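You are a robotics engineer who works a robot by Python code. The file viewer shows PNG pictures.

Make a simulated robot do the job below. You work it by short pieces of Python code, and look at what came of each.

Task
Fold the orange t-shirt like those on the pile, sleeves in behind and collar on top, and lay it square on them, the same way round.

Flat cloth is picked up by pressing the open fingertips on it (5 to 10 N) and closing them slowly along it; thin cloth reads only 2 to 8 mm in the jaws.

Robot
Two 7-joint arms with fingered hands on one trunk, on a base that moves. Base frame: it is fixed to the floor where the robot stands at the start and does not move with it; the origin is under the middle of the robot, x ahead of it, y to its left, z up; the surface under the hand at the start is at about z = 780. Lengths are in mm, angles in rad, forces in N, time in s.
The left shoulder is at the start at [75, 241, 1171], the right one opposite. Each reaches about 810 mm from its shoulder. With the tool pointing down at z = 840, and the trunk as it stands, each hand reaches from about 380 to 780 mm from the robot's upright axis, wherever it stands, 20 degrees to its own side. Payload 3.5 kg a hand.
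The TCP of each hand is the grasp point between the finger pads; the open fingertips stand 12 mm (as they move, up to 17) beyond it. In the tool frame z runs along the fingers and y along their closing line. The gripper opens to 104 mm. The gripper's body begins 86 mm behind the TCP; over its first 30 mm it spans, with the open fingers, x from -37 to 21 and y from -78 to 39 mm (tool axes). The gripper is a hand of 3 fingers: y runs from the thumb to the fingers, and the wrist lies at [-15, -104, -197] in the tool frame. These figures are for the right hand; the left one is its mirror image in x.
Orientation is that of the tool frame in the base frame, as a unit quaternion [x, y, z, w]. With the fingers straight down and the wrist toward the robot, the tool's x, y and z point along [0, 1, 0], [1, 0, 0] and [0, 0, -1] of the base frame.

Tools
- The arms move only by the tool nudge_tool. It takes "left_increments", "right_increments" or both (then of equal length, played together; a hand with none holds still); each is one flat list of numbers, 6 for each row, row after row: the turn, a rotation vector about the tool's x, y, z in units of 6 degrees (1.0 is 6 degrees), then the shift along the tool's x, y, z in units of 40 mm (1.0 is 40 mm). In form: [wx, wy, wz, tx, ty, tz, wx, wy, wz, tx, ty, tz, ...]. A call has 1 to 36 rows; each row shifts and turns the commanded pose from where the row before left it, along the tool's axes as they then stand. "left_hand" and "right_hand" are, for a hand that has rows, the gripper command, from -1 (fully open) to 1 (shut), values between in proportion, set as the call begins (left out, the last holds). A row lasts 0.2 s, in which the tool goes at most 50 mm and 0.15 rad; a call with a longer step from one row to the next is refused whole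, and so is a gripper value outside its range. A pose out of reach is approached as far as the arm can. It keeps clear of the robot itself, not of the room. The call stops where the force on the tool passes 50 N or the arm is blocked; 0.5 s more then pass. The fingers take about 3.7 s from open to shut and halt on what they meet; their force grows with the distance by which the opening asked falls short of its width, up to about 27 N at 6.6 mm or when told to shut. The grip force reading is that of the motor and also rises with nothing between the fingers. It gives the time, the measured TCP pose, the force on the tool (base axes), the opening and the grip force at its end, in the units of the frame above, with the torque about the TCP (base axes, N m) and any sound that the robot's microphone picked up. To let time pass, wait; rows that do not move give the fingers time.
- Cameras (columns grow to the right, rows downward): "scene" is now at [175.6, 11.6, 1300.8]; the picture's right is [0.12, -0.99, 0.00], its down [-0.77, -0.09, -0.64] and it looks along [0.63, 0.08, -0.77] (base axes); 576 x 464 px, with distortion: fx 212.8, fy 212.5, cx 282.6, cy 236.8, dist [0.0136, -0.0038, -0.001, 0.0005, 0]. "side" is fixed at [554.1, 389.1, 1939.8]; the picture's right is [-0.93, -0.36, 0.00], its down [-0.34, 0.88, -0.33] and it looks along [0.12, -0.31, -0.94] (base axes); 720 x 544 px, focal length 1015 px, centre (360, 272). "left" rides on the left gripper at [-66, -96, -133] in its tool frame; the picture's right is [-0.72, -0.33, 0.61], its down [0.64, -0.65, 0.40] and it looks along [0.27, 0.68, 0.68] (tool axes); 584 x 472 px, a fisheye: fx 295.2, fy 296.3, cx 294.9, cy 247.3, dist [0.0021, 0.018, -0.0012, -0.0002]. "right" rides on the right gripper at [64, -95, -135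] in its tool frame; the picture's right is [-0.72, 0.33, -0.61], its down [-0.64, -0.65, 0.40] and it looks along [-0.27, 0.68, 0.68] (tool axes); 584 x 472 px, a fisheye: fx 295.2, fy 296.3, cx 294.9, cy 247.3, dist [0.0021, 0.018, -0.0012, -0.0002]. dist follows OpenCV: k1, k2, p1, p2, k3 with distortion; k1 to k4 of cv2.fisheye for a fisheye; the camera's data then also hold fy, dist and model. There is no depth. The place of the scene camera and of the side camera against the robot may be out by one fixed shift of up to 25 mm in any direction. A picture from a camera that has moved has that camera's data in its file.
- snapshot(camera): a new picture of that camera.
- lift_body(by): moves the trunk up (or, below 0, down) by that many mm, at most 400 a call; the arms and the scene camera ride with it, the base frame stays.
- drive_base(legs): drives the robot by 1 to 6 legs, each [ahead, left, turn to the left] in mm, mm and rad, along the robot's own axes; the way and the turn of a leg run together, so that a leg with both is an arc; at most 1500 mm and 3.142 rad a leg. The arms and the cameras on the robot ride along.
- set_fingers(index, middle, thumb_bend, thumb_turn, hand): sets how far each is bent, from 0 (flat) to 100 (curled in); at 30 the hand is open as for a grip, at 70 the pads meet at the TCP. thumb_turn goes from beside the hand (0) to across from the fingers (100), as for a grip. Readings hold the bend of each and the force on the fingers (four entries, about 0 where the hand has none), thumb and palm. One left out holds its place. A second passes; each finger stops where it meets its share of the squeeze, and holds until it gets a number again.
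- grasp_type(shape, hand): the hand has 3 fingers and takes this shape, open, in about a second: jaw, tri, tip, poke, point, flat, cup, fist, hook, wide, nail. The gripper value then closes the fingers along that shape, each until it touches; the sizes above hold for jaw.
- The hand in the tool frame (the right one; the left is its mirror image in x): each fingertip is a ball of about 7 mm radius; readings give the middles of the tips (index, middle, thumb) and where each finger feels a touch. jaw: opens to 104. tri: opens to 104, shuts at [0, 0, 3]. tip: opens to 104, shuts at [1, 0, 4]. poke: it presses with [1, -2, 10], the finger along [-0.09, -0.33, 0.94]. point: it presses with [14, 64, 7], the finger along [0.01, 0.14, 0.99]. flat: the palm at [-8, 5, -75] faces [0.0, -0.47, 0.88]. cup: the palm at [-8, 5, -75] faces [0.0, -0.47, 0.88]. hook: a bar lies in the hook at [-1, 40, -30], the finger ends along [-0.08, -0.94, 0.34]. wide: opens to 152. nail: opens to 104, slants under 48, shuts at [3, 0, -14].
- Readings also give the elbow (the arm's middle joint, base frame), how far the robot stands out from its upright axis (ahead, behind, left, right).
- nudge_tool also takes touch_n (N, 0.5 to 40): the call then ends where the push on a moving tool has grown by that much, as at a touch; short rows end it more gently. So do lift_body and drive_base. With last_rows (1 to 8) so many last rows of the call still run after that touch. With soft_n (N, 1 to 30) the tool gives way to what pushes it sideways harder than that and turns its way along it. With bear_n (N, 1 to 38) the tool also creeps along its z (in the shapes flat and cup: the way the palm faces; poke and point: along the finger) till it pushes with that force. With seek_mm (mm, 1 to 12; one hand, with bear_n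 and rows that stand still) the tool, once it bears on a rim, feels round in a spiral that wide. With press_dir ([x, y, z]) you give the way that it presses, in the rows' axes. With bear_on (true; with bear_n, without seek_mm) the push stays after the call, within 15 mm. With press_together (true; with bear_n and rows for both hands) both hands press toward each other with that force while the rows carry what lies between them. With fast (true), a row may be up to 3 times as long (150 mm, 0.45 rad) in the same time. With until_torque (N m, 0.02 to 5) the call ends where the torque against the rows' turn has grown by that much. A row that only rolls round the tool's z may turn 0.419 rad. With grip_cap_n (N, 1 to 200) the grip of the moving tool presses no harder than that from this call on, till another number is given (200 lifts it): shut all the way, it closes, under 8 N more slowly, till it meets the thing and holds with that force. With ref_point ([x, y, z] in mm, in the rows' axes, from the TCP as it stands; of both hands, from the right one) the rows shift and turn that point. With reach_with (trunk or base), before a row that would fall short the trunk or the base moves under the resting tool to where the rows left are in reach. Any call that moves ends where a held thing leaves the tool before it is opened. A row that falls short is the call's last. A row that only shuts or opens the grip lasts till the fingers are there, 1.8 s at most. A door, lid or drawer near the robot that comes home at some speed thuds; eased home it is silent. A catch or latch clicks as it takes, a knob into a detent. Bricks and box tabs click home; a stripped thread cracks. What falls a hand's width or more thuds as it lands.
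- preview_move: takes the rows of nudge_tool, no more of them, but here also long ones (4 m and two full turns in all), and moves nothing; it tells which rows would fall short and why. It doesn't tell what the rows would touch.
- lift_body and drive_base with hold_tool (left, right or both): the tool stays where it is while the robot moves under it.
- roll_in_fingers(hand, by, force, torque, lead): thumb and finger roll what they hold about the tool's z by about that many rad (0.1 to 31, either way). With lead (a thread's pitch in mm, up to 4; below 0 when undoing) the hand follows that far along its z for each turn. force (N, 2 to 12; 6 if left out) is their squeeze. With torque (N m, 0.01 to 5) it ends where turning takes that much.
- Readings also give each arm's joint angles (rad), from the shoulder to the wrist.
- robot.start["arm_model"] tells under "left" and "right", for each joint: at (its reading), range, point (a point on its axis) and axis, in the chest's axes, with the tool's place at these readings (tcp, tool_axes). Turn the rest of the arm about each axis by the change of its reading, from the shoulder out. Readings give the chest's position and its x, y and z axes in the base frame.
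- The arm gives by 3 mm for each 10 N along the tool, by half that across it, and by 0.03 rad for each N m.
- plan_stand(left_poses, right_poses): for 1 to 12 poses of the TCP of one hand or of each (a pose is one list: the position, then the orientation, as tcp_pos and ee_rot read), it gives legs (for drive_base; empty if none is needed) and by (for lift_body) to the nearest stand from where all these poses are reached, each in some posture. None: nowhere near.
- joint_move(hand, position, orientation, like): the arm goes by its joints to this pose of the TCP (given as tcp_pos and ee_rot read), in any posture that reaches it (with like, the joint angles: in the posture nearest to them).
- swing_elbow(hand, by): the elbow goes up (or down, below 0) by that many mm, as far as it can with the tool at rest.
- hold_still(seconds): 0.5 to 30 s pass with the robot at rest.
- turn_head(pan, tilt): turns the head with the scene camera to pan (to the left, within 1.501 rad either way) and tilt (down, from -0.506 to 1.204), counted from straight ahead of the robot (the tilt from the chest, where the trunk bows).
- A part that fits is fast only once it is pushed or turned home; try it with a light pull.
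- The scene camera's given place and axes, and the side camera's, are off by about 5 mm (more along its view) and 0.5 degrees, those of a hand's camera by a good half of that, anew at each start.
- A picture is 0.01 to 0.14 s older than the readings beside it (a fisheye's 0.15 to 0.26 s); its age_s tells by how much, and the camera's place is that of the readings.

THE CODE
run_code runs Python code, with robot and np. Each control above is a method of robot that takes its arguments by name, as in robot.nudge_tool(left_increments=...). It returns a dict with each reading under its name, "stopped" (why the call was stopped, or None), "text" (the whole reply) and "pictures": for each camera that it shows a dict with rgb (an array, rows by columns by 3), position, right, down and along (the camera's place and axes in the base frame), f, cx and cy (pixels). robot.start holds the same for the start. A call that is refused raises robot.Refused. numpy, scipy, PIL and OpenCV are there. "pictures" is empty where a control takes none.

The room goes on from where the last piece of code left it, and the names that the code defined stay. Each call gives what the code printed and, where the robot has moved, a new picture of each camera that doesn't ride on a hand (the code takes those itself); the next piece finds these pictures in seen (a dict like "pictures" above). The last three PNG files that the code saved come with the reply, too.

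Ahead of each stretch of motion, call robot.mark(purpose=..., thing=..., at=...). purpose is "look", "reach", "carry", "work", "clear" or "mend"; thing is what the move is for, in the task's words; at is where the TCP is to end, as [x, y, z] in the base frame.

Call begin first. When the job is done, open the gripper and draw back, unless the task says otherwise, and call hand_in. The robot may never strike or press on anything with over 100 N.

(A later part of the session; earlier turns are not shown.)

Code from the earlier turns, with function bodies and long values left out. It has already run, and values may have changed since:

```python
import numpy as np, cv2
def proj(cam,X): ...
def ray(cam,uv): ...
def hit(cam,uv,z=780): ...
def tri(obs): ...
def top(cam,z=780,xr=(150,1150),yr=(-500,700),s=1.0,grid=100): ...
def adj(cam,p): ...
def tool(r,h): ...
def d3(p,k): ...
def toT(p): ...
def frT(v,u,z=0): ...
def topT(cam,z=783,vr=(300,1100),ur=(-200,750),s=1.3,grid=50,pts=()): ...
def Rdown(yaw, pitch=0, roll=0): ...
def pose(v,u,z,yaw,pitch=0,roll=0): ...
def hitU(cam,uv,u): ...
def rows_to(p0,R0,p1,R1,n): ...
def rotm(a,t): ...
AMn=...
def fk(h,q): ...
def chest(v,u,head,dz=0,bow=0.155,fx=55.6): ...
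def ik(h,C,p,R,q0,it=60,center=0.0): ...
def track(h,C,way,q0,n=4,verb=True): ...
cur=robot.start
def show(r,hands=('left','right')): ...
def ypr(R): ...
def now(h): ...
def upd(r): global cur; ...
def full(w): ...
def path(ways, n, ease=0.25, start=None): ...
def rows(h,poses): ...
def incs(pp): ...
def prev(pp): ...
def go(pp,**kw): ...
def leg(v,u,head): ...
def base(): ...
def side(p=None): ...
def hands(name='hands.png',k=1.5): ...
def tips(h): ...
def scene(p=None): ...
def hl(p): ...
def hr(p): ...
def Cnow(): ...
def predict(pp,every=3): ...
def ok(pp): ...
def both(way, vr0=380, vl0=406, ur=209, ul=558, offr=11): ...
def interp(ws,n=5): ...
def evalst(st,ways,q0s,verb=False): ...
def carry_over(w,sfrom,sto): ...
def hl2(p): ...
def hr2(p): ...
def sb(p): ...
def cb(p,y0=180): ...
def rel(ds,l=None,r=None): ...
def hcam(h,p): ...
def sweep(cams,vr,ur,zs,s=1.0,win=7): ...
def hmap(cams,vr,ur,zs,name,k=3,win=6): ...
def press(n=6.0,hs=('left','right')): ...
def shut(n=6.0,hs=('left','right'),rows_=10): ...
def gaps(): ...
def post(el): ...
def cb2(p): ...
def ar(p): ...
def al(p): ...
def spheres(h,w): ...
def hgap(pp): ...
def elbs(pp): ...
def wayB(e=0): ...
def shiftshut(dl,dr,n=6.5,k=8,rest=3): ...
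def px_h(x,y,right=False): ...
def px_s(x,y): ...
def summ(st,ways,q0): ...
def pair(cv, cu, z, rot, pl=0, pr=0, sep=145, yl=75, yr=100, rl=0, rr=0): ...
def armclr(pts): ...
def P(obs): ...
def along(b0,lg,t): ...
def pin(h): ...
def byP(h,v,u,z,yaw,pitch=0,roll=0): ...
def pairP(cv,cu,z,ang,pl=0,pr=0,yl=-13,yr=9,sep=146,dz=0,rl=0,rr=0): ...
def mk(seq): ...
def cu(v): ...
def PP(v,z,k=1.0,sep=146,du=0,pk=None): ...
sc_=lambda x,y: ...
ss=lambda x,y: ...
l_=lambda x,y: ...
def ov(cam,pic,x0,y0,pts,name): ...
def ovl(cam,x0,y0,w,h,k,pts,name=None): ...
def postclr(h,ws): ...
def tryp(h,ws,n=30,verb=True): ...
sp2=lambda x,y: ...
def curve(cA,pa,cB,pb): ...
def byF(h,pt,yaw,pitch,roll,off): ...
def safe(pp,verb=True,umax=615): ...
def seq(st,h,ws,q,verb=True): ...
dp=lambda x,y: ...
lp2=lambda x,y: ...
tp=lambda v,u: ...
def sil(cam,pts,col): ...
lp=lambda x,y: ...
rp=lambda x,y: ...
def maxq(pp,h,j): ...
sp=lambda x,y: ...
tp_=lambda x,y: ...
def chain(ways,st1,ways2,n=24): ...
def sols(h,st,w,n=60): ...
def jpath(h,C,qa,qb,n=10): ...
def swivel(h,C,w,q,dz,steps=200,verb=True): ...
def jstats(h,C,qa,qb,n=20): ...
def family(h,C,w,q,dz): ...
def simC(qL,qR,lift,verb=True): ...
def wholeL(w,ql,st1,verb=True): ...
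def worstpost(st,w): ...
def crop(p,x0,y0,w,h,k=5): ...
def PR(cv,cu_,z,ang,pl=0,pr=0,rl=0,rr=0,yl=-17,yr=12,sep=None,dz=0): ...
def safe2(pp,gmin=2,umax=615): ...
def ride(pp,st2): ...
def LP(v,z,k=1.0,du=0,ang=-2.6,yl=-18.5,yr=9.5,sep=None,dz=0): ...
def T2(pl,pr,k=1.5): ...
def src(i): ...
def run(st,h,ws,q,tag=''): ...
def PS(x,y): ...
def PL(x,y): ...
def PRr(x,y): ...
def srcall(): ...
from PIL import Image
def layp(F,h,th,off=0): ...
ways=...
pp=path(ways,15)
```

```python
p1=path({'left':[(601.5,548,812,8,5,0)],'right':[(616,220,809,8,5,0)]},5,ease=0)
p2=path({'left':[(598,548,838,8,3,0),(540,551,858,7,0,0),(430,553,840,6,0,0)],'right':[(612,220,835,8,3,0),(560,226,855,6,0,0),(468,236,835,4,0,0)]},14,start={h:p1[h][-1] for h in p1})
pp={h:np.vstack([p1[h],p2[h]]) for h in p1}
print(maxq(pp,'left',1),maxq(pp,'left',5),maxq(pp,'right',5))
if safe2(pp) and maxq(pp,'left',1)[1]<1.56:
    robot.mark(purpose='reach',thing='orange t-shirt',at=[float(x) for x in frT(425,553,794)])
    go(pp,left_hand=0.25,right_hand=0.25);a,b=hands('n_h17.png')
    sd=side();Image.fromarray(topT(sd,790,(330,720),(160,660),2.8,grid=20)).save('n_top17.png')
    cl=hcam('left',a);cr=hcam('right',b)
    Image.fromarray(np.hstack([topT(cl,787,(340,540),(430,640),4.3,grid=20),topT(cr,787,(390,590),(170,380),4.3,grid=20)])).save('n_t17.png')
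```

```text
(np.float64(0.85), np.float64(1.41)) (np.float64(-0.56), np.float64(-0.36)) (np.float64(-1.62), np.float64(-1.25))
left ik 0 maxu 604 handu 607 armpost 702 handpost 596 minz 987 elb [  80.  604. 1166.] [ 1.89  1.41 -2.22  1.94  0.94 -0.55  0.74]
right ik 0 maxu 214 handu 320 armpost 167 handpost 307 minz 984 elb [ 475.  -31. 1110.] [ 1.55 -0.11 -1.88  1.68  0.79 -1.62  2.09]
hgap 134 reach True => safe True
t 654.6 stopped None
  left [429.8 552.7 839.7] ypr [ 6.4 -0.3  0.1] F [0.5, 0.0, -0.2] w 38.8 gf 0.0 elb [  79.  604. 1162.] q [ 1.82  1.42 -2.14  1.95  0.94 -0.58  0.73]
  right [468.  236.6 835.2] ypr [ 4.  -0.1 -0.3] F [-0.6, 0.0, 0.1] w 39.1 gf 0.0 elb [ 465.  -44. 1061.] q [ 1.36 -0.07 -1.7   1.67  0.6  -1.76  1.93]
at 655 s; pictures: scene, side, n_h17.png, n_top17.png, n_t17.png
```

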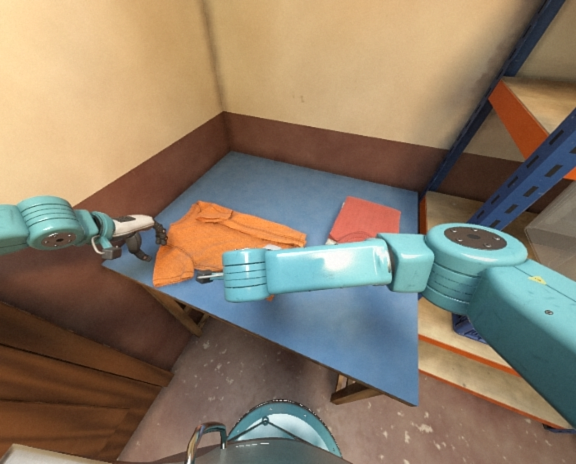

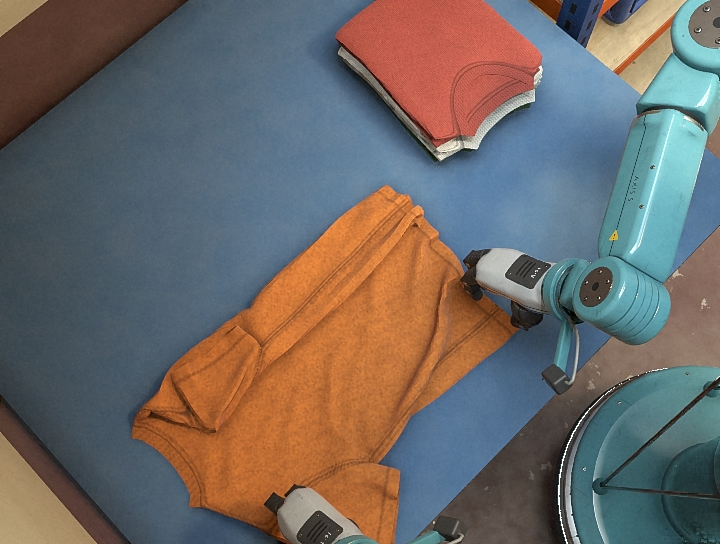

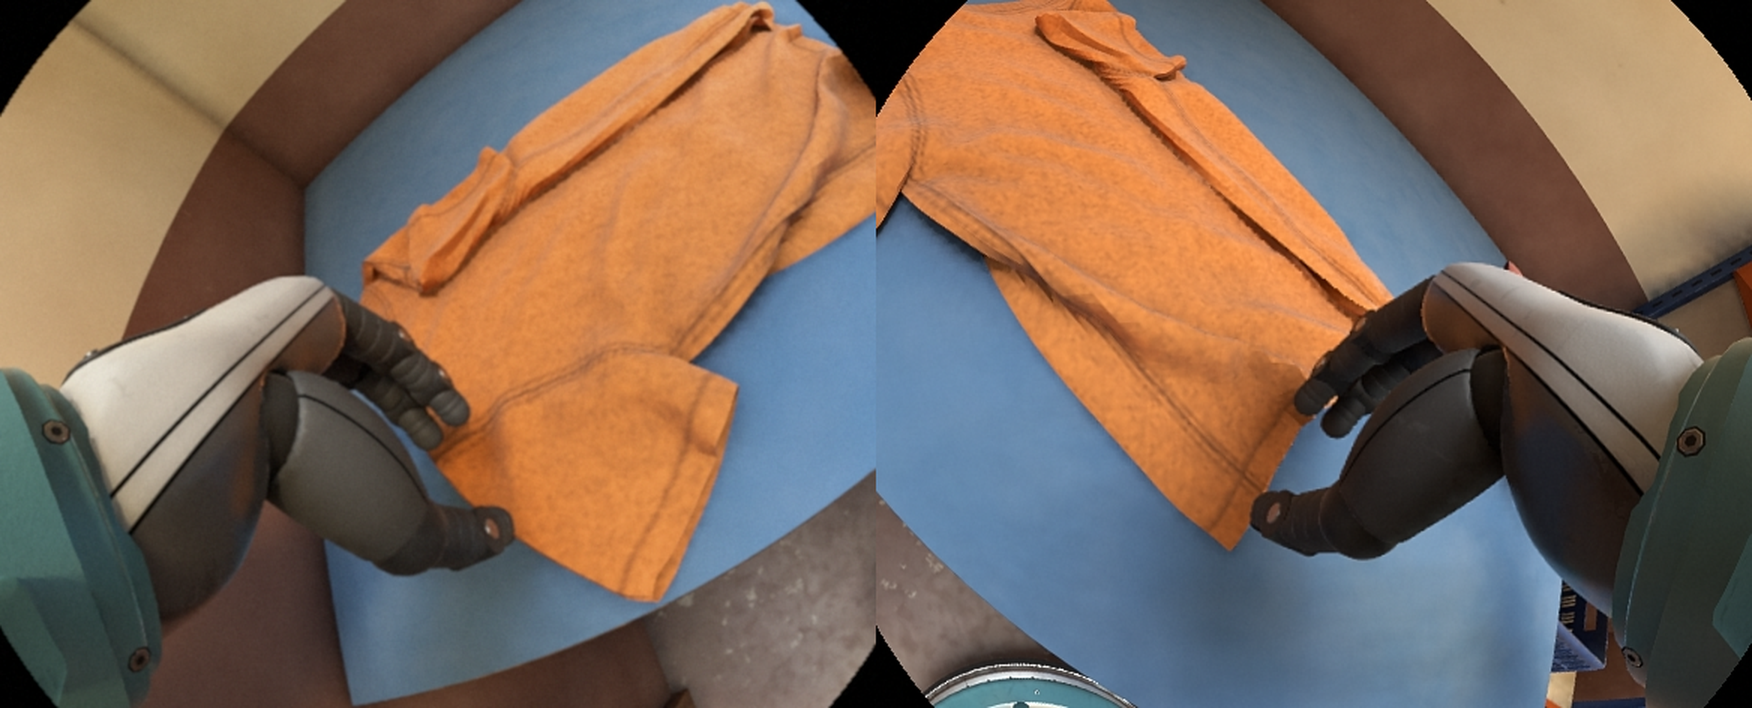

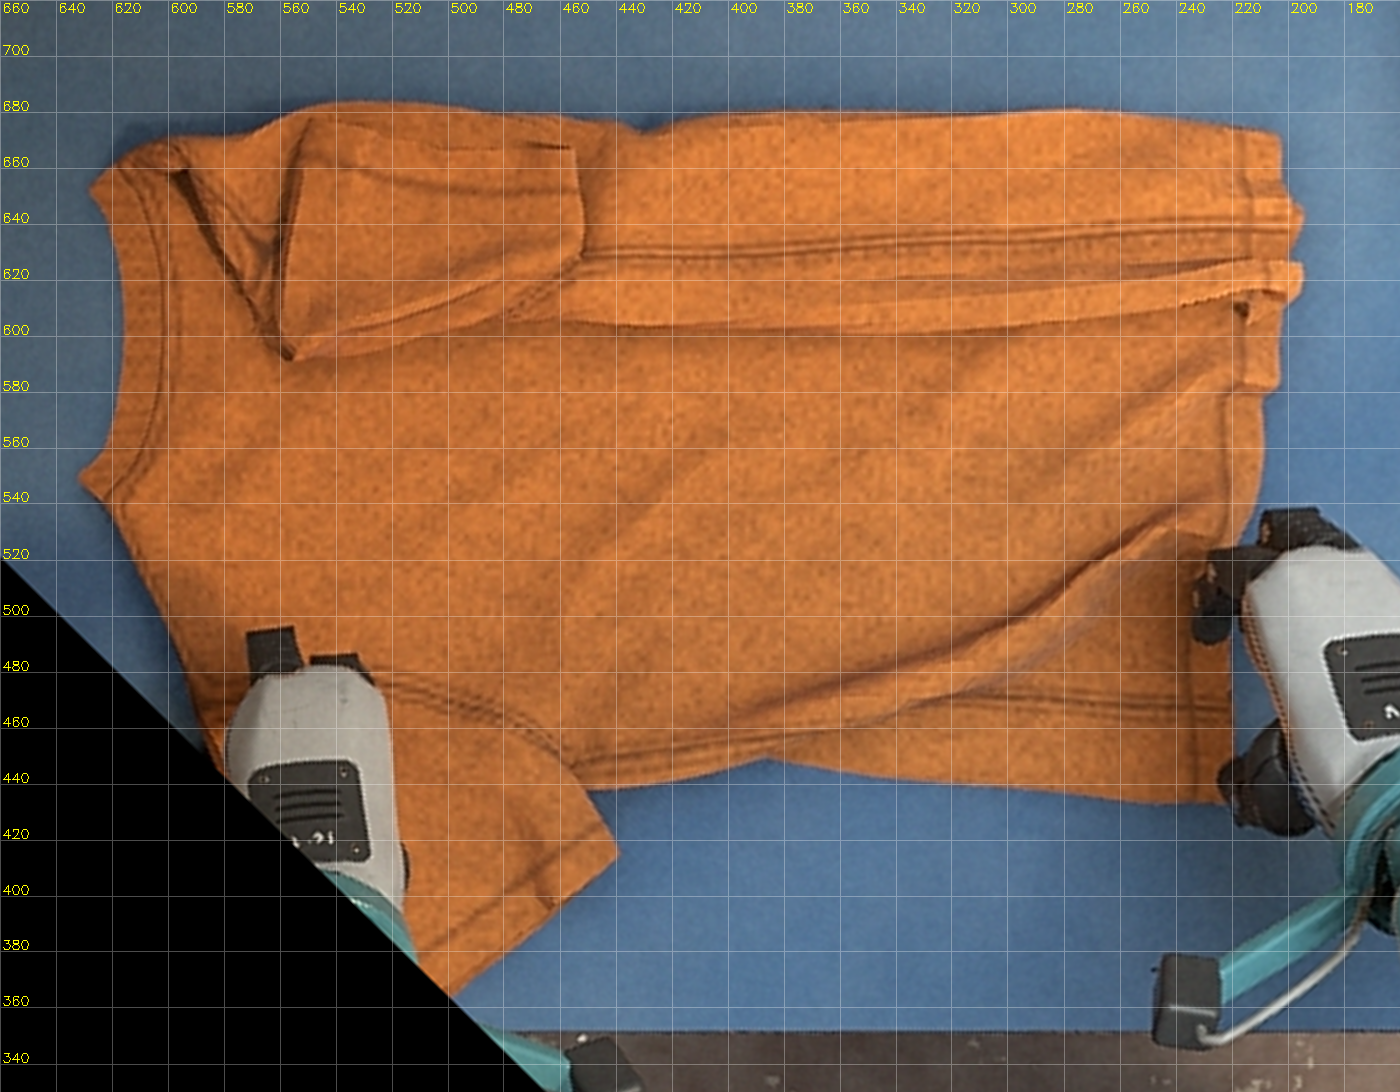

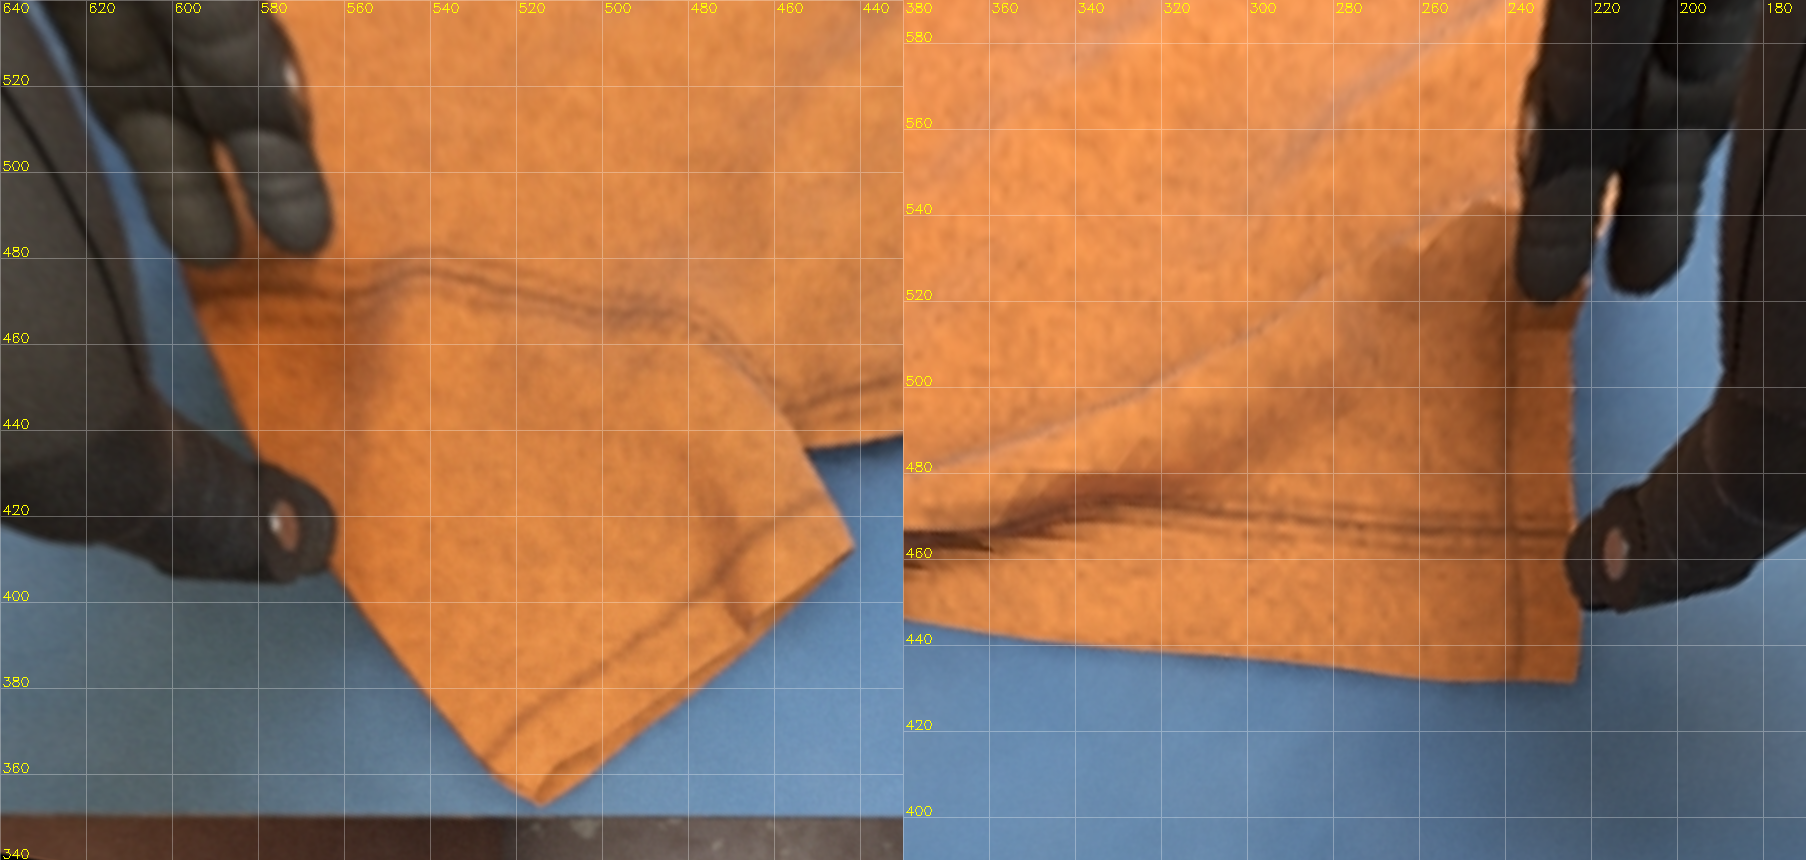

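```python
qL=np.array(cur['left_joint angles']);qR=np.array(cur['right_joint angles'])
def tr(st,h,ws,q):
    o=seq(st,h,ws,q,False);Qs=np.array([x[1] for x in o]);m=AMn[h]['rng'];a_=np.radians(st[2])
    ah=min((toT(x[3][5])[:2]-st[:2])@[np.cos(a_),np.sin(a_)] for x in o)
    return dict(err=max(x[2] for x in o),mu=max(toT(x[3][3])[1] for x in o),post=min(armclr(x[3]) for x in o),q2=Qs[:,1].max(),q4=(Qs[:,3].min(),Qs[:,3].max()),marg=min((Qs-m[:,0]).min(),(m[:,1]-Qs).min()),ah=ah,q=Qs[-1],q6=np.abs(Qs[:,5]).min())
def fmt(d): return 'e%3.0f u%3.0f p%3.0f q2 %.2f q4 %.1f-%.1f m%.2f ah%3.0f q6 %.2f'%(d['err'],d['mu'],d['post'],d['q2'],*d['q4'],d['marg'],d['ah'],d['q6'])
for cv in (470,520):
  first=[PR(cv,589,795,90),PR(cv,520,860,90),PR(cv,420,945,90)]
  for st in [(cv-420,140,32),(cv-370,140,32),(cv-370,170,36),(cv-340,150,36),(cv-370,110,36)]:
    if st[0]>185: continue
    dl=tr(st,'left',[now('left'),(cv-50,585,850,40,0,0)]+[p[0] for p in first[:1]],qL);dl=tr(st,'left',[p[0] for p in first],dl['q'])
    dr=tr(st,'right',[now('right'),(cv+60,450,870,60,0,0)]+[p[1] for p in first[:1]],qR);dr=tr(st,'right',[p[1] for p in first],dr['q'])
    print(cv,st,'L',fmt(dl),'| R',fmt(dr))
```

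```text
470 (50, 140, 32) L e  0 u633 p544 q2 0.52 q4 1.7-1.9 m0.03 ah361 q6 1.48 | R e 83 u229 p373 q2 -0.24 q4 0.1-0.1 m0.03 ah575 q6 0.83
470 (100, 140, 32) L e  0 u653 p544 q2 0.66 q4 1.9-2.1 m0.03 ah318 q6 1.54 | R e114 u233 p362 q2 -0.37 q4 0.1-0.1 m0.03 ah574 q6 0.81
470 (100, 170, 36) L e  0 u664 p544 q2 0.51 q4 1.9-2.1 m0.03 ah301 q6 1.59 | R e  0 u236 p197 q2 0.59 q4 0.6-1.8 m0.29 ah470 q6 0.56
470 (130, 150, 36) L e  0 u661 p544 q2 0.63 q4 2.0-2.2 m0.03 ah289 q6 1.58 | R e  0 u234 p201 q2 0.48 q4 0.5-1.8 m0.19 ah458 q6 0.51
470 (100, 110, 36) L e  0 u620 p544 q2 0.61 q4 1.8-2.1 m0.03 ah337 q6 1.44 | R e113 u225 p351 q2 -0.37 q4 0.1-0.1 m0.03 ah575 q6 0.79
520 (100, 140, 32) L e  0 u633 p519 q2 0.53 q4 1.7-1.9 m0.03 ah361 q6 1.48 | R e 83 u229 p337 q2 -0.24 q4 0.1-0.1 m0.03 ah575 q6 0.83
520 (150, 140, 32) L e  0 u653 p519 q2 0.66 q4 1.9-2.1 m0.03 ah318 q6 1.54 | R e114 u233 p320 q2 -0.37 q4 0.1-0.1 m0.03 ah574 q6 0.81
520 (150, 170, 36) L e  0 u664 p519 q2 0.51 q4 1.9-2.1 m0.03 ah301 q6 1.60 | R e  0 u238 p198 q2 0.54 q4 0.6-1.8 m0.28 ah470 q6 0.47
520 (180, 150, 36) L e  0 u661 p519 q2 0.63 q4 2.0-2.2 m0.03 ah289 q6 1.58 | R e  0 u235 p199 q2 0.43 q4 0.5-1.8 m0.19 ah458 q6 0.42
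520 (150, 110, 36) L e  0 u620 p519 q2 0.61 q4 1.8-2.1 m0.03 ah336 q6 1.45 | R e113 u225 p307 q2 -0.37 q4 0.1-0.1 m0.03 ah575 q6 0.79
at 655 s; pictures: none, as the robot has not moved
```

```python
def family(h,st,w,q0,n=400):
    C=chest(*st);p=frT(*w[:3]);R=Rdown(*w[3:]);m=AMn[h]['rng'];cR=C[1]
    q,e,er,pts=ik(h,C,p,R,q0,it=200)
    if e+100*er>2: return []
    out=[(q.copy(),toT(pts[3]),armclr(pts))]
    for sg in(1,-1):
        qq=q.copy();pn=None;o=[]
        for k in range(n):
            t,Rr,P_,axs=fk(h,qq);J=np.vstack([np.cross(axs,t-P_).T/300,axs.T]);nn=np.linalg.svd(J)[2][-1]
            if pn is None:
                if (cR@(fk(h,qq+0.01*nn)[2][3]-P_[3]))[2]*sg<0: nn=-nn
            elif nn@pn<0: nn=-nn
            pn=nn;q2=qq+0.08*nn
            if (q2<m[:,0]+.04).any() or (q2>m[:,1]-.04).any(): break
            qq,e,er,pts=ik(h,C,p,R,q2,it=10);o.append((qq.copy(),toT(pts[3]),armclr(pts)))
            if k>120: break
        out=out+o if sg==1 else o[::-1]+out
    return out
qLs=[1.49,1.25,-1.64,2.3,0.66,-1.41,1.63];qRs=[1.15,0.08,-0.96,0.85,1.14,-0.99,-0.61]
for cv,cu0,st in [(470,589,(100,170,36)),(470,589,(60,190,32)),(470,589,(40,200,25)),(470,520,(50,130,30)),(470,490,(40,110,30)),(470,490,(60,90,32))]:
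    l,r_=PR(cv,cu0,795,90);print(cv,cu0,st)
    for h,w,q0 in(('left',l,qLs),('right',r_,qRs)):
        F=family(h,st,w,q0)
        if not F: print('  ',h,'none');continue
        for f in (F[::max(1,len(F)//5)]+F[-1:] if h=='left' else [F[len(F)//2]]): print('  ',h[0],f[0].round(2),f[1].round(0))
```

```text
470 589 (100, 170, 36)
   l [ 0.28 -0.34 -0.17  1.86 -0.75 -1.51  0.63] [134. 361. 894.]
   l [ 0.45  0.1  -0.54  1.86 -0.37 -1.78  1.05] [100. 486. 889.]
   l [ 0.75  0.41 -0.97  1.86  0.06 -1.85  1.51] [102. 590. 942.]
   l [ 1.15  0.54 -1.48  1.86  0.44 -1.75  1.93] [ 130.  650. 1025.]
   l [ 1.59  0.47 -2.03  1.86  0.75 -1.51  2.27] [ 178.  662. 1121.]
   l [ 1.95  0.17 -2.52  1.86  1.01 -1.14  2.59] [ 240.  612. 1216.]
   l [ 1.95  0.17 -2.52  1.86  1.01 -1.14  2.59] [ 240.  612. 1216.]
   r [ 1.33 -0.11 -1.43  0.61  1.55 -0.79 -0.6 ] [ 489.  232. 1061.]
470 589 (60, 190, 32)
   l [ 0.34 -0.33 -0.19  1.78 -0.78 -1.55  0.73] [119. 388. 897.]
   l [ 0.51  0.09 -0.57  1.78 -0.36 -1.81  1.14] [ 98. 510. 896.]
   l [ 0.8   0.38 -1.01  1.78  0.09 -1.87  1.59] [108. 608. 949.]
   l [ 1.2   0.49 -1.52  1.78  0.49 -1.76  1.99] [ 140.  662. 1032.]
   l [ 1.62  0.41 -2.06  1.78  0.83 -1.5   2.32] [ 187.  666. 1128.]
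   l [ 1.94  0.14 -2.51  1.78  1.09 -1.14  2.58] [ 236.  614. 1213.]
   right none
470 589 (40, 200, 25)
   l [ 0.33 -0.33 -0.09  1.84 -0.81 -1.56  0.73] [118. 391. 895.]
   l [ 0.45  0.11 -0.47  1.84 -0.4  -1.84  1.14] [100. 516. 890.]
   l [ 0.72  0.43 -0.9   1.84  0.05 -1.92  1.6 ] [114. 616. 941.]
   l [ 1.11  0.58 -1.4   1.84  0.45 -1.82  2.  ] [ 146.  672. 1020.]
   l [ 1.55  0.54 -1.96  1.84  0.78 -1.59  2.33] [ 192.  682. 1112.]
   l [ 1.92  0.28 -2.48  1.84  1.05 -1.22  2.61] [ 245.  634. 1205.]
   l [ 1.94  0.25 -2.52  1.84  1.08 -1.18  2.63] [ 249.  626. 1213.]
   right none
470 520 (50, 130, 30)
   l [ 0.34 -0.33 -0.19  1.78 -0.79 -1.56  0.76] [115. 328. 897.]
   l [ 0.51  0.09 -0.57  1.78 -0.37 -1.83  1.17] [ 98. 451. 896.]
   l [ 0.8   0.38 -1.01  1.78  0.09 -1.89  1.61] [112. 547. 949.]
   l [ 1.2   0.5  -1.51  1.78  0.5  -1.77  2.01] [ 145.  599. 1032.]
   l [ 1.62  0.41 -2.05  1.78  0.84 -1.51  2.34] [ 192.  602. 1128.]
   l [ 1.94  0.15 -2.5   1.78  1.1  -1.15  2.59] [ 240.  550. 1212.]
   right none
470 490 (40, 110, 30)
   l [ 0.35 -0.36 -0.19  1.75 -0.82 -1.55  0.77] [112. 301. 902.]
   l [ 0.52  0.05 -0.58  1.75 -0.39 -1.83  1.17] [ 98. 422. 898.]
   l [ 0.81  0.33 -1.01  1.75  0.07 -1.9   1.61] [112. 517. 948.]
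   l [ 1.2   0.45 -1.51  1.75  0.5  -1.78  2.02] [ 146.  571. 1030.]
   l [ 1.62  0.37 -2.04  1.75  0.85 -1.52  2.34] [ 191.  573. 1126.]
   l [ 1.93  0.11 -2.49  1.75  1.13 -1.15  2.58] [ 237.  520. 1210.]
   right none
470 490 (60, 90, 32)
   l [ 0.34 -0.33 -0.18  1.78 -0.77 -1.55  0.73] [119. 289. 897.]
   l [ 0.51  0.09 -0.57  1.78 -0.36 -1.81  1.14] [ 98. 411. 896.]
   l [ 0.8   0.38 -1.01  1.78  0.09 -1.87  1.59] [108. 508. 949.]
   l [ 1.2   0.49 -1.52  1.78  0.49 -1.75  1.99] [ 139.  562. 1032.]
   l [ 1.62  0.41 -2.06  1.78  0.82 -1.49  2.32] [ 186.  566. 1129.]
   l [ 1.94  0.14 -2.51  1.78  1.08 -1.14  2.58] [ 236.  515. 1213.]
   right none
at 655 s; pictures: none, as the robot has not moved
```

```python
def drv(h,b1,b2,w,q):
    mu=0;pc=1e9;we=0
    for t in np.linspace(0.1,1,10):
        st=np.array(b1)+(np.array(b2)-np.array(b1))*t
        q,e,er,pts=ik(h,chest(*st),frT(*w[:3]),Rdown(*w[3:]),q,it=100);mu=max(mu,toT(pts[3])[1]);pc=min(pc,armclr(pts));we=max(we,e+100*er)
    return q,'drive e%.0f u%.0f p%.0f'%(we,mu,pc)
cv=470;u0=499
first=[PR(cv,u0,795,90),PR(cv,u0-70,860,90),PR(cv,u0-180,945,90)]
second=[PR(cv,u0-180,945,90),PR(cv,u0-290,900,90,10,10),PR(cv,u0-360,805,90,10,10)]
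third=[PR(cv,u0-330,795,90),PR(cv,u0-300,900,90),PR(cv,u0-240,1040,80)]
for b1 in [(90,100,36),(70,110,36)]:
  for b2 in [b1,(70,-40,36),(50,-100,34),(30,-150,32)]:
    print(b1,b2)
    for h,i,q0 in(('left',0,qLs),('right',1,qRs)):
        d=tr(b1,h,[p[i] for p in first],q0);q,s_=drv(h,b1,b2,first[-1][i],d['q']);d2=tr(b2,h,[p[i] for p in second],q);d3=tr(b2,h,[p[i] for p in third],d2['q'])
        print('  ',h[0],fmt(d),'|',s_,'|',fmt(d2),'|',fmt(d3))
```

```text
(90, 100, 36) (90, 100, 36)
   l e  0 u580 p462 q2 0.47 q4 1.8-2.0 m0.03 ah291 q6 1.71 | drive e0 u486 p462 | e 73 u486 p390 q2 -0.03 q4 1.6-2.0 m0.03 ah203 q6 1.97 | e 22 u454 p379 q2 -0.11 q4 1.5-1.9 m0.03 ah215 q6 1.97
   r e  0 u137 p133 q2 0.58 q4 0.8-1.9 m0.34 ah460 q6 0.97 | drive e0 u0 p133 | e  0 u-37 p106 q2 1.20 q4 1.9-2.1 m0.36 ah341 q6 0.68 | e  0 u-82 p 88 q2 1.01 q4 2.0-2.2 m0.33 ah372 q6 0.96
(90, 100, 36) (70, -40, 36)
   l e  0 u580 p462 q2 0.47 q4 1.8-2.0 m0.03 ah291 q6 1.71 | drive e0 u483 p462 | e  0 u432 p335 q2 0.34 q4 1.6-2.0 m0.03 ah258 q6 1.77 | e  0 u415 p358 q2 0.29 q4 1.7-2.0 m0.14 ah301 q6 1.75
   r e  0 u137 p133 q2 0.58 q4 0.8-1.9 m0.34 ah460 q6 0.97 | drive e0 u0 p134 | e  0 u-44 p112 q2 0.73 q4 1.2-1.8 m0.56 ah440 q6 0.92 | e  0 u-93 p108 q2 0.58 q4 1.6-1.7 m0.48 ah470 q6 1.09
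(90, 100, 36) (50, -100, 34)
   l e  0 u580 p462 q2 0.47 q4 1.8-2.0 m0.03 ah291 q6 1.71 | drive e0 u482 p462 | e  0 u393 p335 q2 0.48 q4 1.6-1.9 m0.10 ah312 q6 1.67 | e  0 u381 p358 q2 0.45 q4 1.7-2.0 m0.20 ah354 q6 1.70
   r e  0 u137 p133 q2 0.58 q4 0.8-1.9 m0.34 ah460 q6 0.97 | drive e0 u0 p136 | e  0 u-27 p120 q2 0.49 q4 0.5-1.5 m0.20 ah498 q6 0.97 | e  0 u-104 p139 q2 0.34 q4 1.2-1.4 m0.53 ah527 q6 1.08
(90, 100, 36) (30, -150, 32)
   l e  0 u580 p462 q2 0.47 q4 1.8-2.0 m0.03 ah291 q6 1.71 | drive e0 u480 p462 | e  0 u354 p335 q2 0.57 q4 1.7-1.9 m0.18 ah358 q6 1.58 | e  0 u346 p358 q2 0.55 q4 1.7-1.9 m0.28 ah398 q6 1.63
   r e  0 u137 p133 q2 0.58 q4 0.8-1.9 m0.34 ah460 q6 0.97 | drive e61 u0 p137 | e 61 u-57 p121 q2 0.36 q4 0.1-1.2 m0.03 ah549 q6 0.80 | e  0 u-109 p154 q2 0.14 q4 0.6-0.9 m0.30 ah576 q6 0.90
(70, 110, 36) (70, 110, 36)
   l e  0 u578 p462 q2 0.40 q4 1.8-1.9 m0.03 ah301 q6 1.71 | drive e0 u483 p462 | e 79 u483 p400 q2 -0.08 q4 1.5-1.9 m0.03 ah211 q6 1.98 | e 31 u451 p389 q2 -0.16 q4 1.5-1.8 m0.03 ah227 q6 1.97
   r e  0 u143 p145 q2 0.62 q4 0.7-1.8 m0.37 ah470 q6 0.97 | drive e0 u0 p145 | e  0 u-37 p125 q2 1.20 q4 1.8-2.1 m0.42 ah351 q6 0.72 | e  0 u-86 p106 q2 1.04 q4 2.0-2.1 m0.38 ah382 q6 0.95
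(70, 110, 36) (70, -40, 36)
   l e  0 u578 p462 q2 0.40 q4 1.8-1.9 m0.03 ah301 q6 1.71 | drive e0 u480 p462 | e  0 u432 p335 q2 0.35 q4 1.6-2.0 m0.03 ah258 q6 1.79 | e  0 u415 p358 q2 0.29 q4 1.7-2.0 m0.14 ah301 q6 1.75
   r e  0 u143 p145 q2 0.62 q4 0.7-1.8 m0.37 ah470 q6 0.97 | drive e0 u0 p145 | e  0 u-44 p112 q2 0.73 q4 1.2-1.8 m0.56 ah440 q6 0.92 | e  0 u-94 p107 q2 0.58 q4 1.6-1.7 m0.48 ah470 q6 1.08
(70, 110, 36) (50, -100, 34)
   l e  0 u578 p462 q2 0.40 q4 1.8-1.9 m0.03 ah301 q6 1.71 | drive e0 u478 p462 | e  0 u394 p335 q2 0.49 q4 1.6-1.9 m0.09 ah312 q6 1.68 | e  0 u382 p358 q2 0.45 q4 1.7-2.0 m0.19 ah354 q6 1.71
   r e  0 u143 p145 q2 0.62 q4 0.7-1.8 m0.37 ah470 q6 0.97 | drive e0 u0 p147 | e  0 u-27 p120 q2 0.50 q4 0.5-1.5 m0.20 ah498 q6 0.97 | e  0 u-104 p138 q2 0.34 q4 1.2-1.4 m0.53 ah527 q6 1.08
(70, 110, 36) (30, -150, 32)
   l e  0 u578 p462 q2 0.40 q4 1.8-1.9 m0.03 ah301 q6 1.71 | drive e0 u477 p462 | e  0 u355 p335 q2 0.57 q4 1.7-1.9 m0.17 ah358 q6 1.59 | e  0 u347 p358 q2 0.55 q4 1.7-1.9 m0.27 ah398 q6 1.64
   r e  0 u143 p145 q2 0.62 q4 0.7-1.8 m0.37 ah470 q6 0.97 | drive e70 u0 p149 | e 69 u-57 p123 q2 0.34 q4 0.1-1.2 m0.03 ah549 q6 0.85 | e  0 u-107 p156 q2 0.13 q4 0.6-0.9 m0.29 ah576 q6 0.94
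at 655 s; pictures: none, as the robot has not moved
```

```python
pp=path({'left':[(427,556,812,16,0,0),(426.5,556.5,797,17,0,0)],'right':[(466,240,812,4,0,0),(466,241,797,4,0,0)]},6)
print(maxq(pp,'left',1),maxq(pp,'left',5),maxq(pp,'right',5))
if safe2(pp) and maxq(pp,'left',1)[1]<1.56:
    robot.mark(purpose='reach',thing='orange t-shirt',at=[float(x) for x in frT(426.5,556.5,794)])
    go(pp);press(6.5);a,b=hands('n_h18.png');print(np.round(tips('left')),np.round(tips('right')))
```

```text
(np.float64(1.35), np.float64(1.41)) (np.float64(-0.62), np.float64(-0.59)) (np.float64(-1.75), np.float64(-1.68))
left ik 0 maxu 604 handu 603 armpost 713 handpost 646 minz 994 elb [  98.  603. 1150.] [ 1.66  1.35 -2.13  1.92  0.58 -0.61  1.22]
right ik 0 maxu 219 handu 325 armpost 207 handpost 375 minz 994 elb [ 456.  -41. 1043.] [ 1.3  -0.09 -1.76  1.59  0.54 -1.68  1.95]
hgap 114 reach True => safe True
t 656.3 stopped None
  left [426.7 556.6 797.1] ypr [16.6  0.1 -0.2] F [0.2, -0.1, 0.4] w 38.8 gf 0.0 elb [  97.  603. 1150.] q [ 1.66  1.35 -2.12  1.92  0.59 -0.59  1.21]
  right [465.9 240.8 796.7] ypr [3.8 0.2 0.1] F [-0.8, 1.0, 0.2] w 39.1 gf 0.0 elb [ 442.  -49. 1015.] q [ 1.18 -0.08 -1.65  1.59  0.4  -1.74  1.84]
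t 657.7 stopped None
  left [427.4 556.2 793.2] ypr [16.6  0.2 -0.2] F [-1.6, 1.8, 8.1] w 39.4 gf 0.0 elb [ 101.  603. 1148.] q [ 1.64  1.34 -2.12  1.9   0.57 -0.59  1.23]
  right [466.2 241.  793.5] ypr [3.8 0.6 0.3] F [-0.3, 0.5, 6.4] w 39.1 gf 0.0 elb [ 441.  -49. 1013.] q [ 1.18 -0.08 -1.66  1.58  0.39 -1.73  1.84]
[[454. 559. 789.]
 [449. 574. 790.]
 [401. 549. 791.]] [[492. 249. 790.]
 [493. 232. 790.]
 [438. 239. 790.]]
at 658 s; pictures: scene, side, n_h18.png
```

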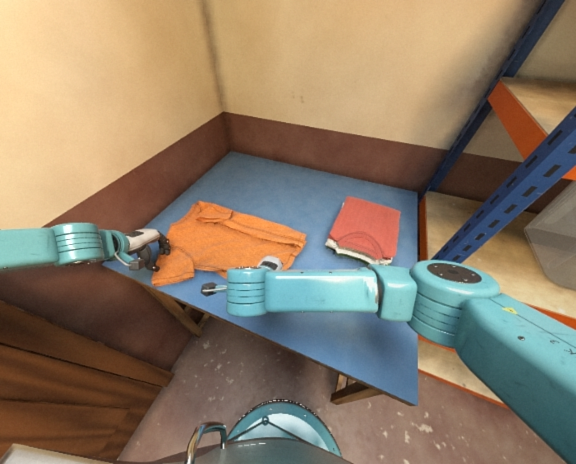

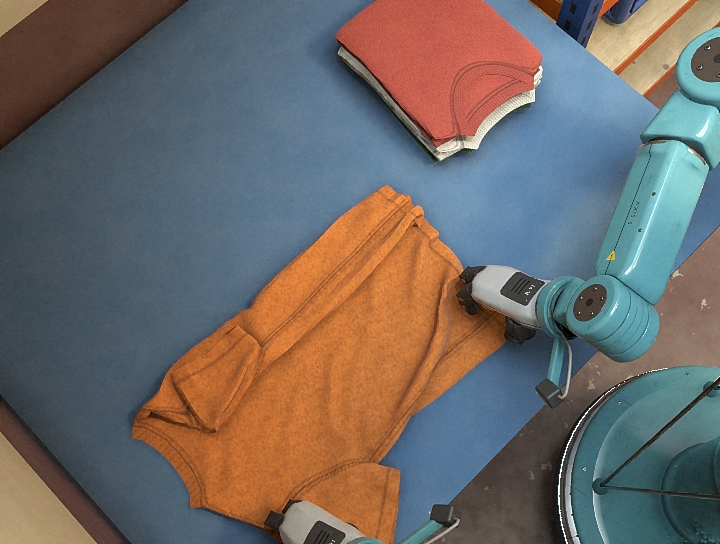

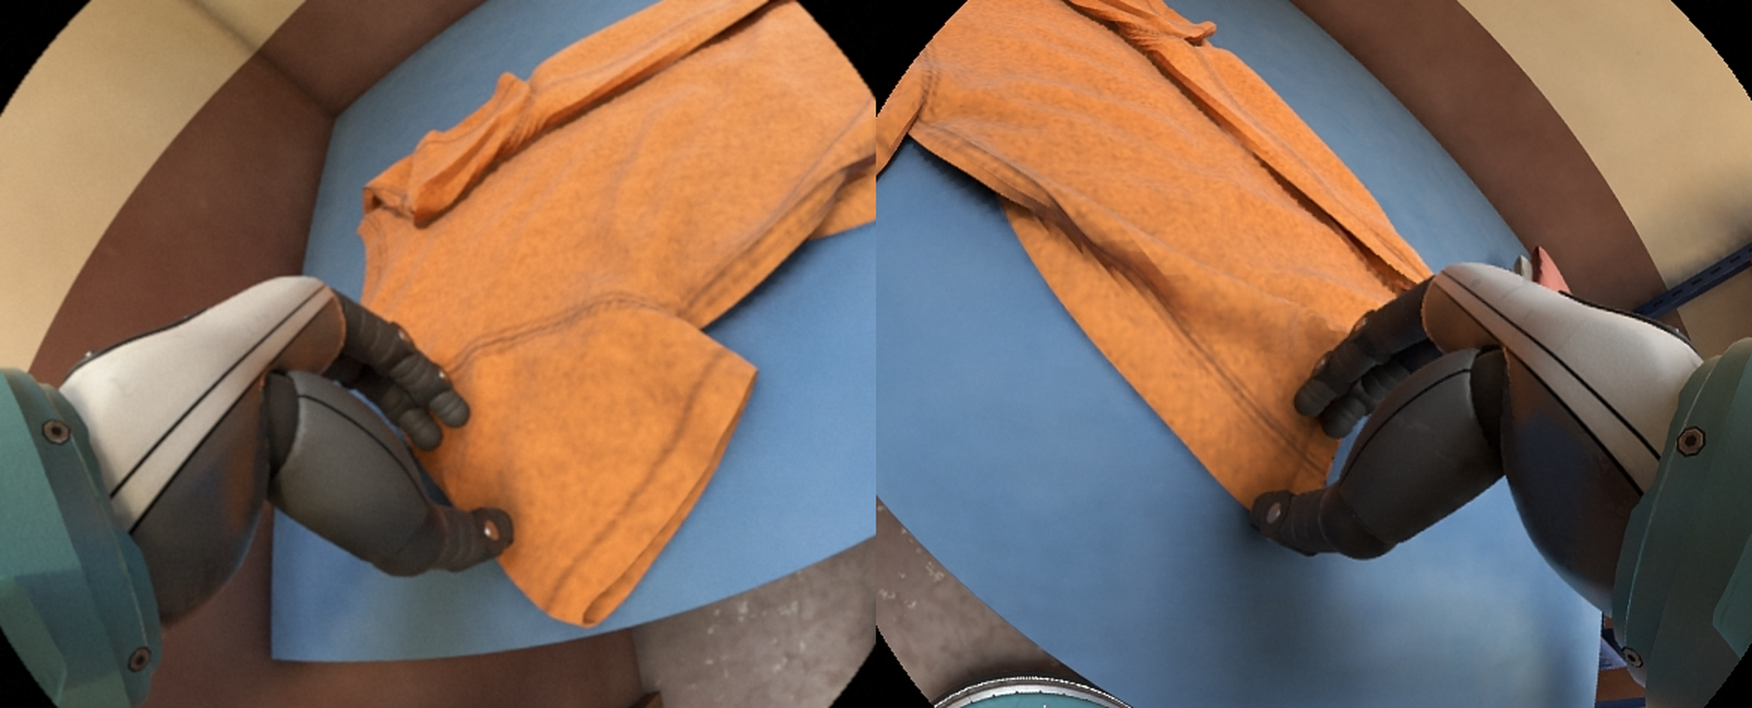

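```python
shut(6.8,rows_=9)
pp=path({'left':[(424,556,812,16,-5,0),(378,554,820,12,-20,0)],'right':[(463,241,812,6,-5,0),(422,238,818,10,-18,0)]},9)
print(maxq(pp,'left',1),maxq(pp,'left',5),maxq(pp,'right',5))
if safe2(pp) and maxq(pp,'left',1)[1]<1.56:
    robot.mark(purpose='work',thing='orange t-shirt',at=[float(x) for x in frT(295,459,820)])
    go(pp);gaps();a,b=hands('n_h19.png')
    sd=side();Image.fromarray(topT(sd,790,(330,720),(60,660),2.4,grid=50)).save('n_top19.png')
```

```text
t 662.1 stopped None
  left [427.3 556.2 792.6] ypr [16.6  0.1 -0.2] F [-2.3, 1.3, 8.3] w 0.0 gf 26.8 elb [ 101.  603. 1148.] q [ 1.64  1.34 -2.11  1.9   0.57 -0.58  1.23]
  right [466.2 241.3 793.7] ypr [4.  0.4 0.4] F [-0.2, 1.3, 5.8] w 0.0 gf 26.8 elb [ 441.  -50. 1013.] q [ 1.18 -0.08 -1.66  1.58  0.39 -1.73  1.84]
  left [[-6.1, -0.8, 2.3], [10.2, -2.9, 3.1], [0.4, -15.1, 2.8]] gaps [1.7 1.7]
  right [[2.2, 12.3, 4.4], [-9.9, 7.9, 3.1], [0.5, -1.0, 3.0]] gaps [-0.5 -0.3]
(np.float64(1.33), np.float64(1.35)) (np.float64(-0.86), np.float64(-0.6)) (np.float64(-1.73), np.float64(-1.71))
left ik 0 maxu 603 handu 612 armpost 714 handpost 646 minz 996 elb [  98.  603. 1167.] [ 1.86  1.35 -2.17  1.87  1.27 -0.86  0.59]
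right ik 0 maxu 217 handu 324 armpost 215 handpost 377 minz 996 elb [ 447.  -56. 1018.] [ 1.18 -0.05 -1.49  1.62  0.7  -1.73  1.66]
hgap 116 reach True => safe True
t 664.6 stopped None
  left [378.  554.4 817. ] ypr [ 12.  -19.7   0. ] F [-0.4, -0.4, -0.3] w 0.0 gf 26.8 elb [  97.  603. 1164.] q [ 1.83  1.36 -2.14  1.87  1.26 -0.85  0.59]
  right [422.1 238.1 815.3] ypr [  9.7 -18.2  -0.3] F [0.7, 0.6, 0.0] w 0.0 gf 27.0 elb [ 454.  -54. 1029.] q [ 1.23 -0.05 -1.54  1.62  0.75 -1.69  1.7 ]
  left [[-6.2, -2.0, 3.0], [10.2, -2.9, 3.1], [-0.5, -12.6, 2.7]] gaps [-2.   0.4]
  right [[2.2, 12.3, 4.4], [-10.0, 6.9, 4.2], [1.6, -0.4, 3.2]] gaps [-1.2 -0.3]
at 666 s; pictures: scene, side, n_h19.png, n_top19.png
```

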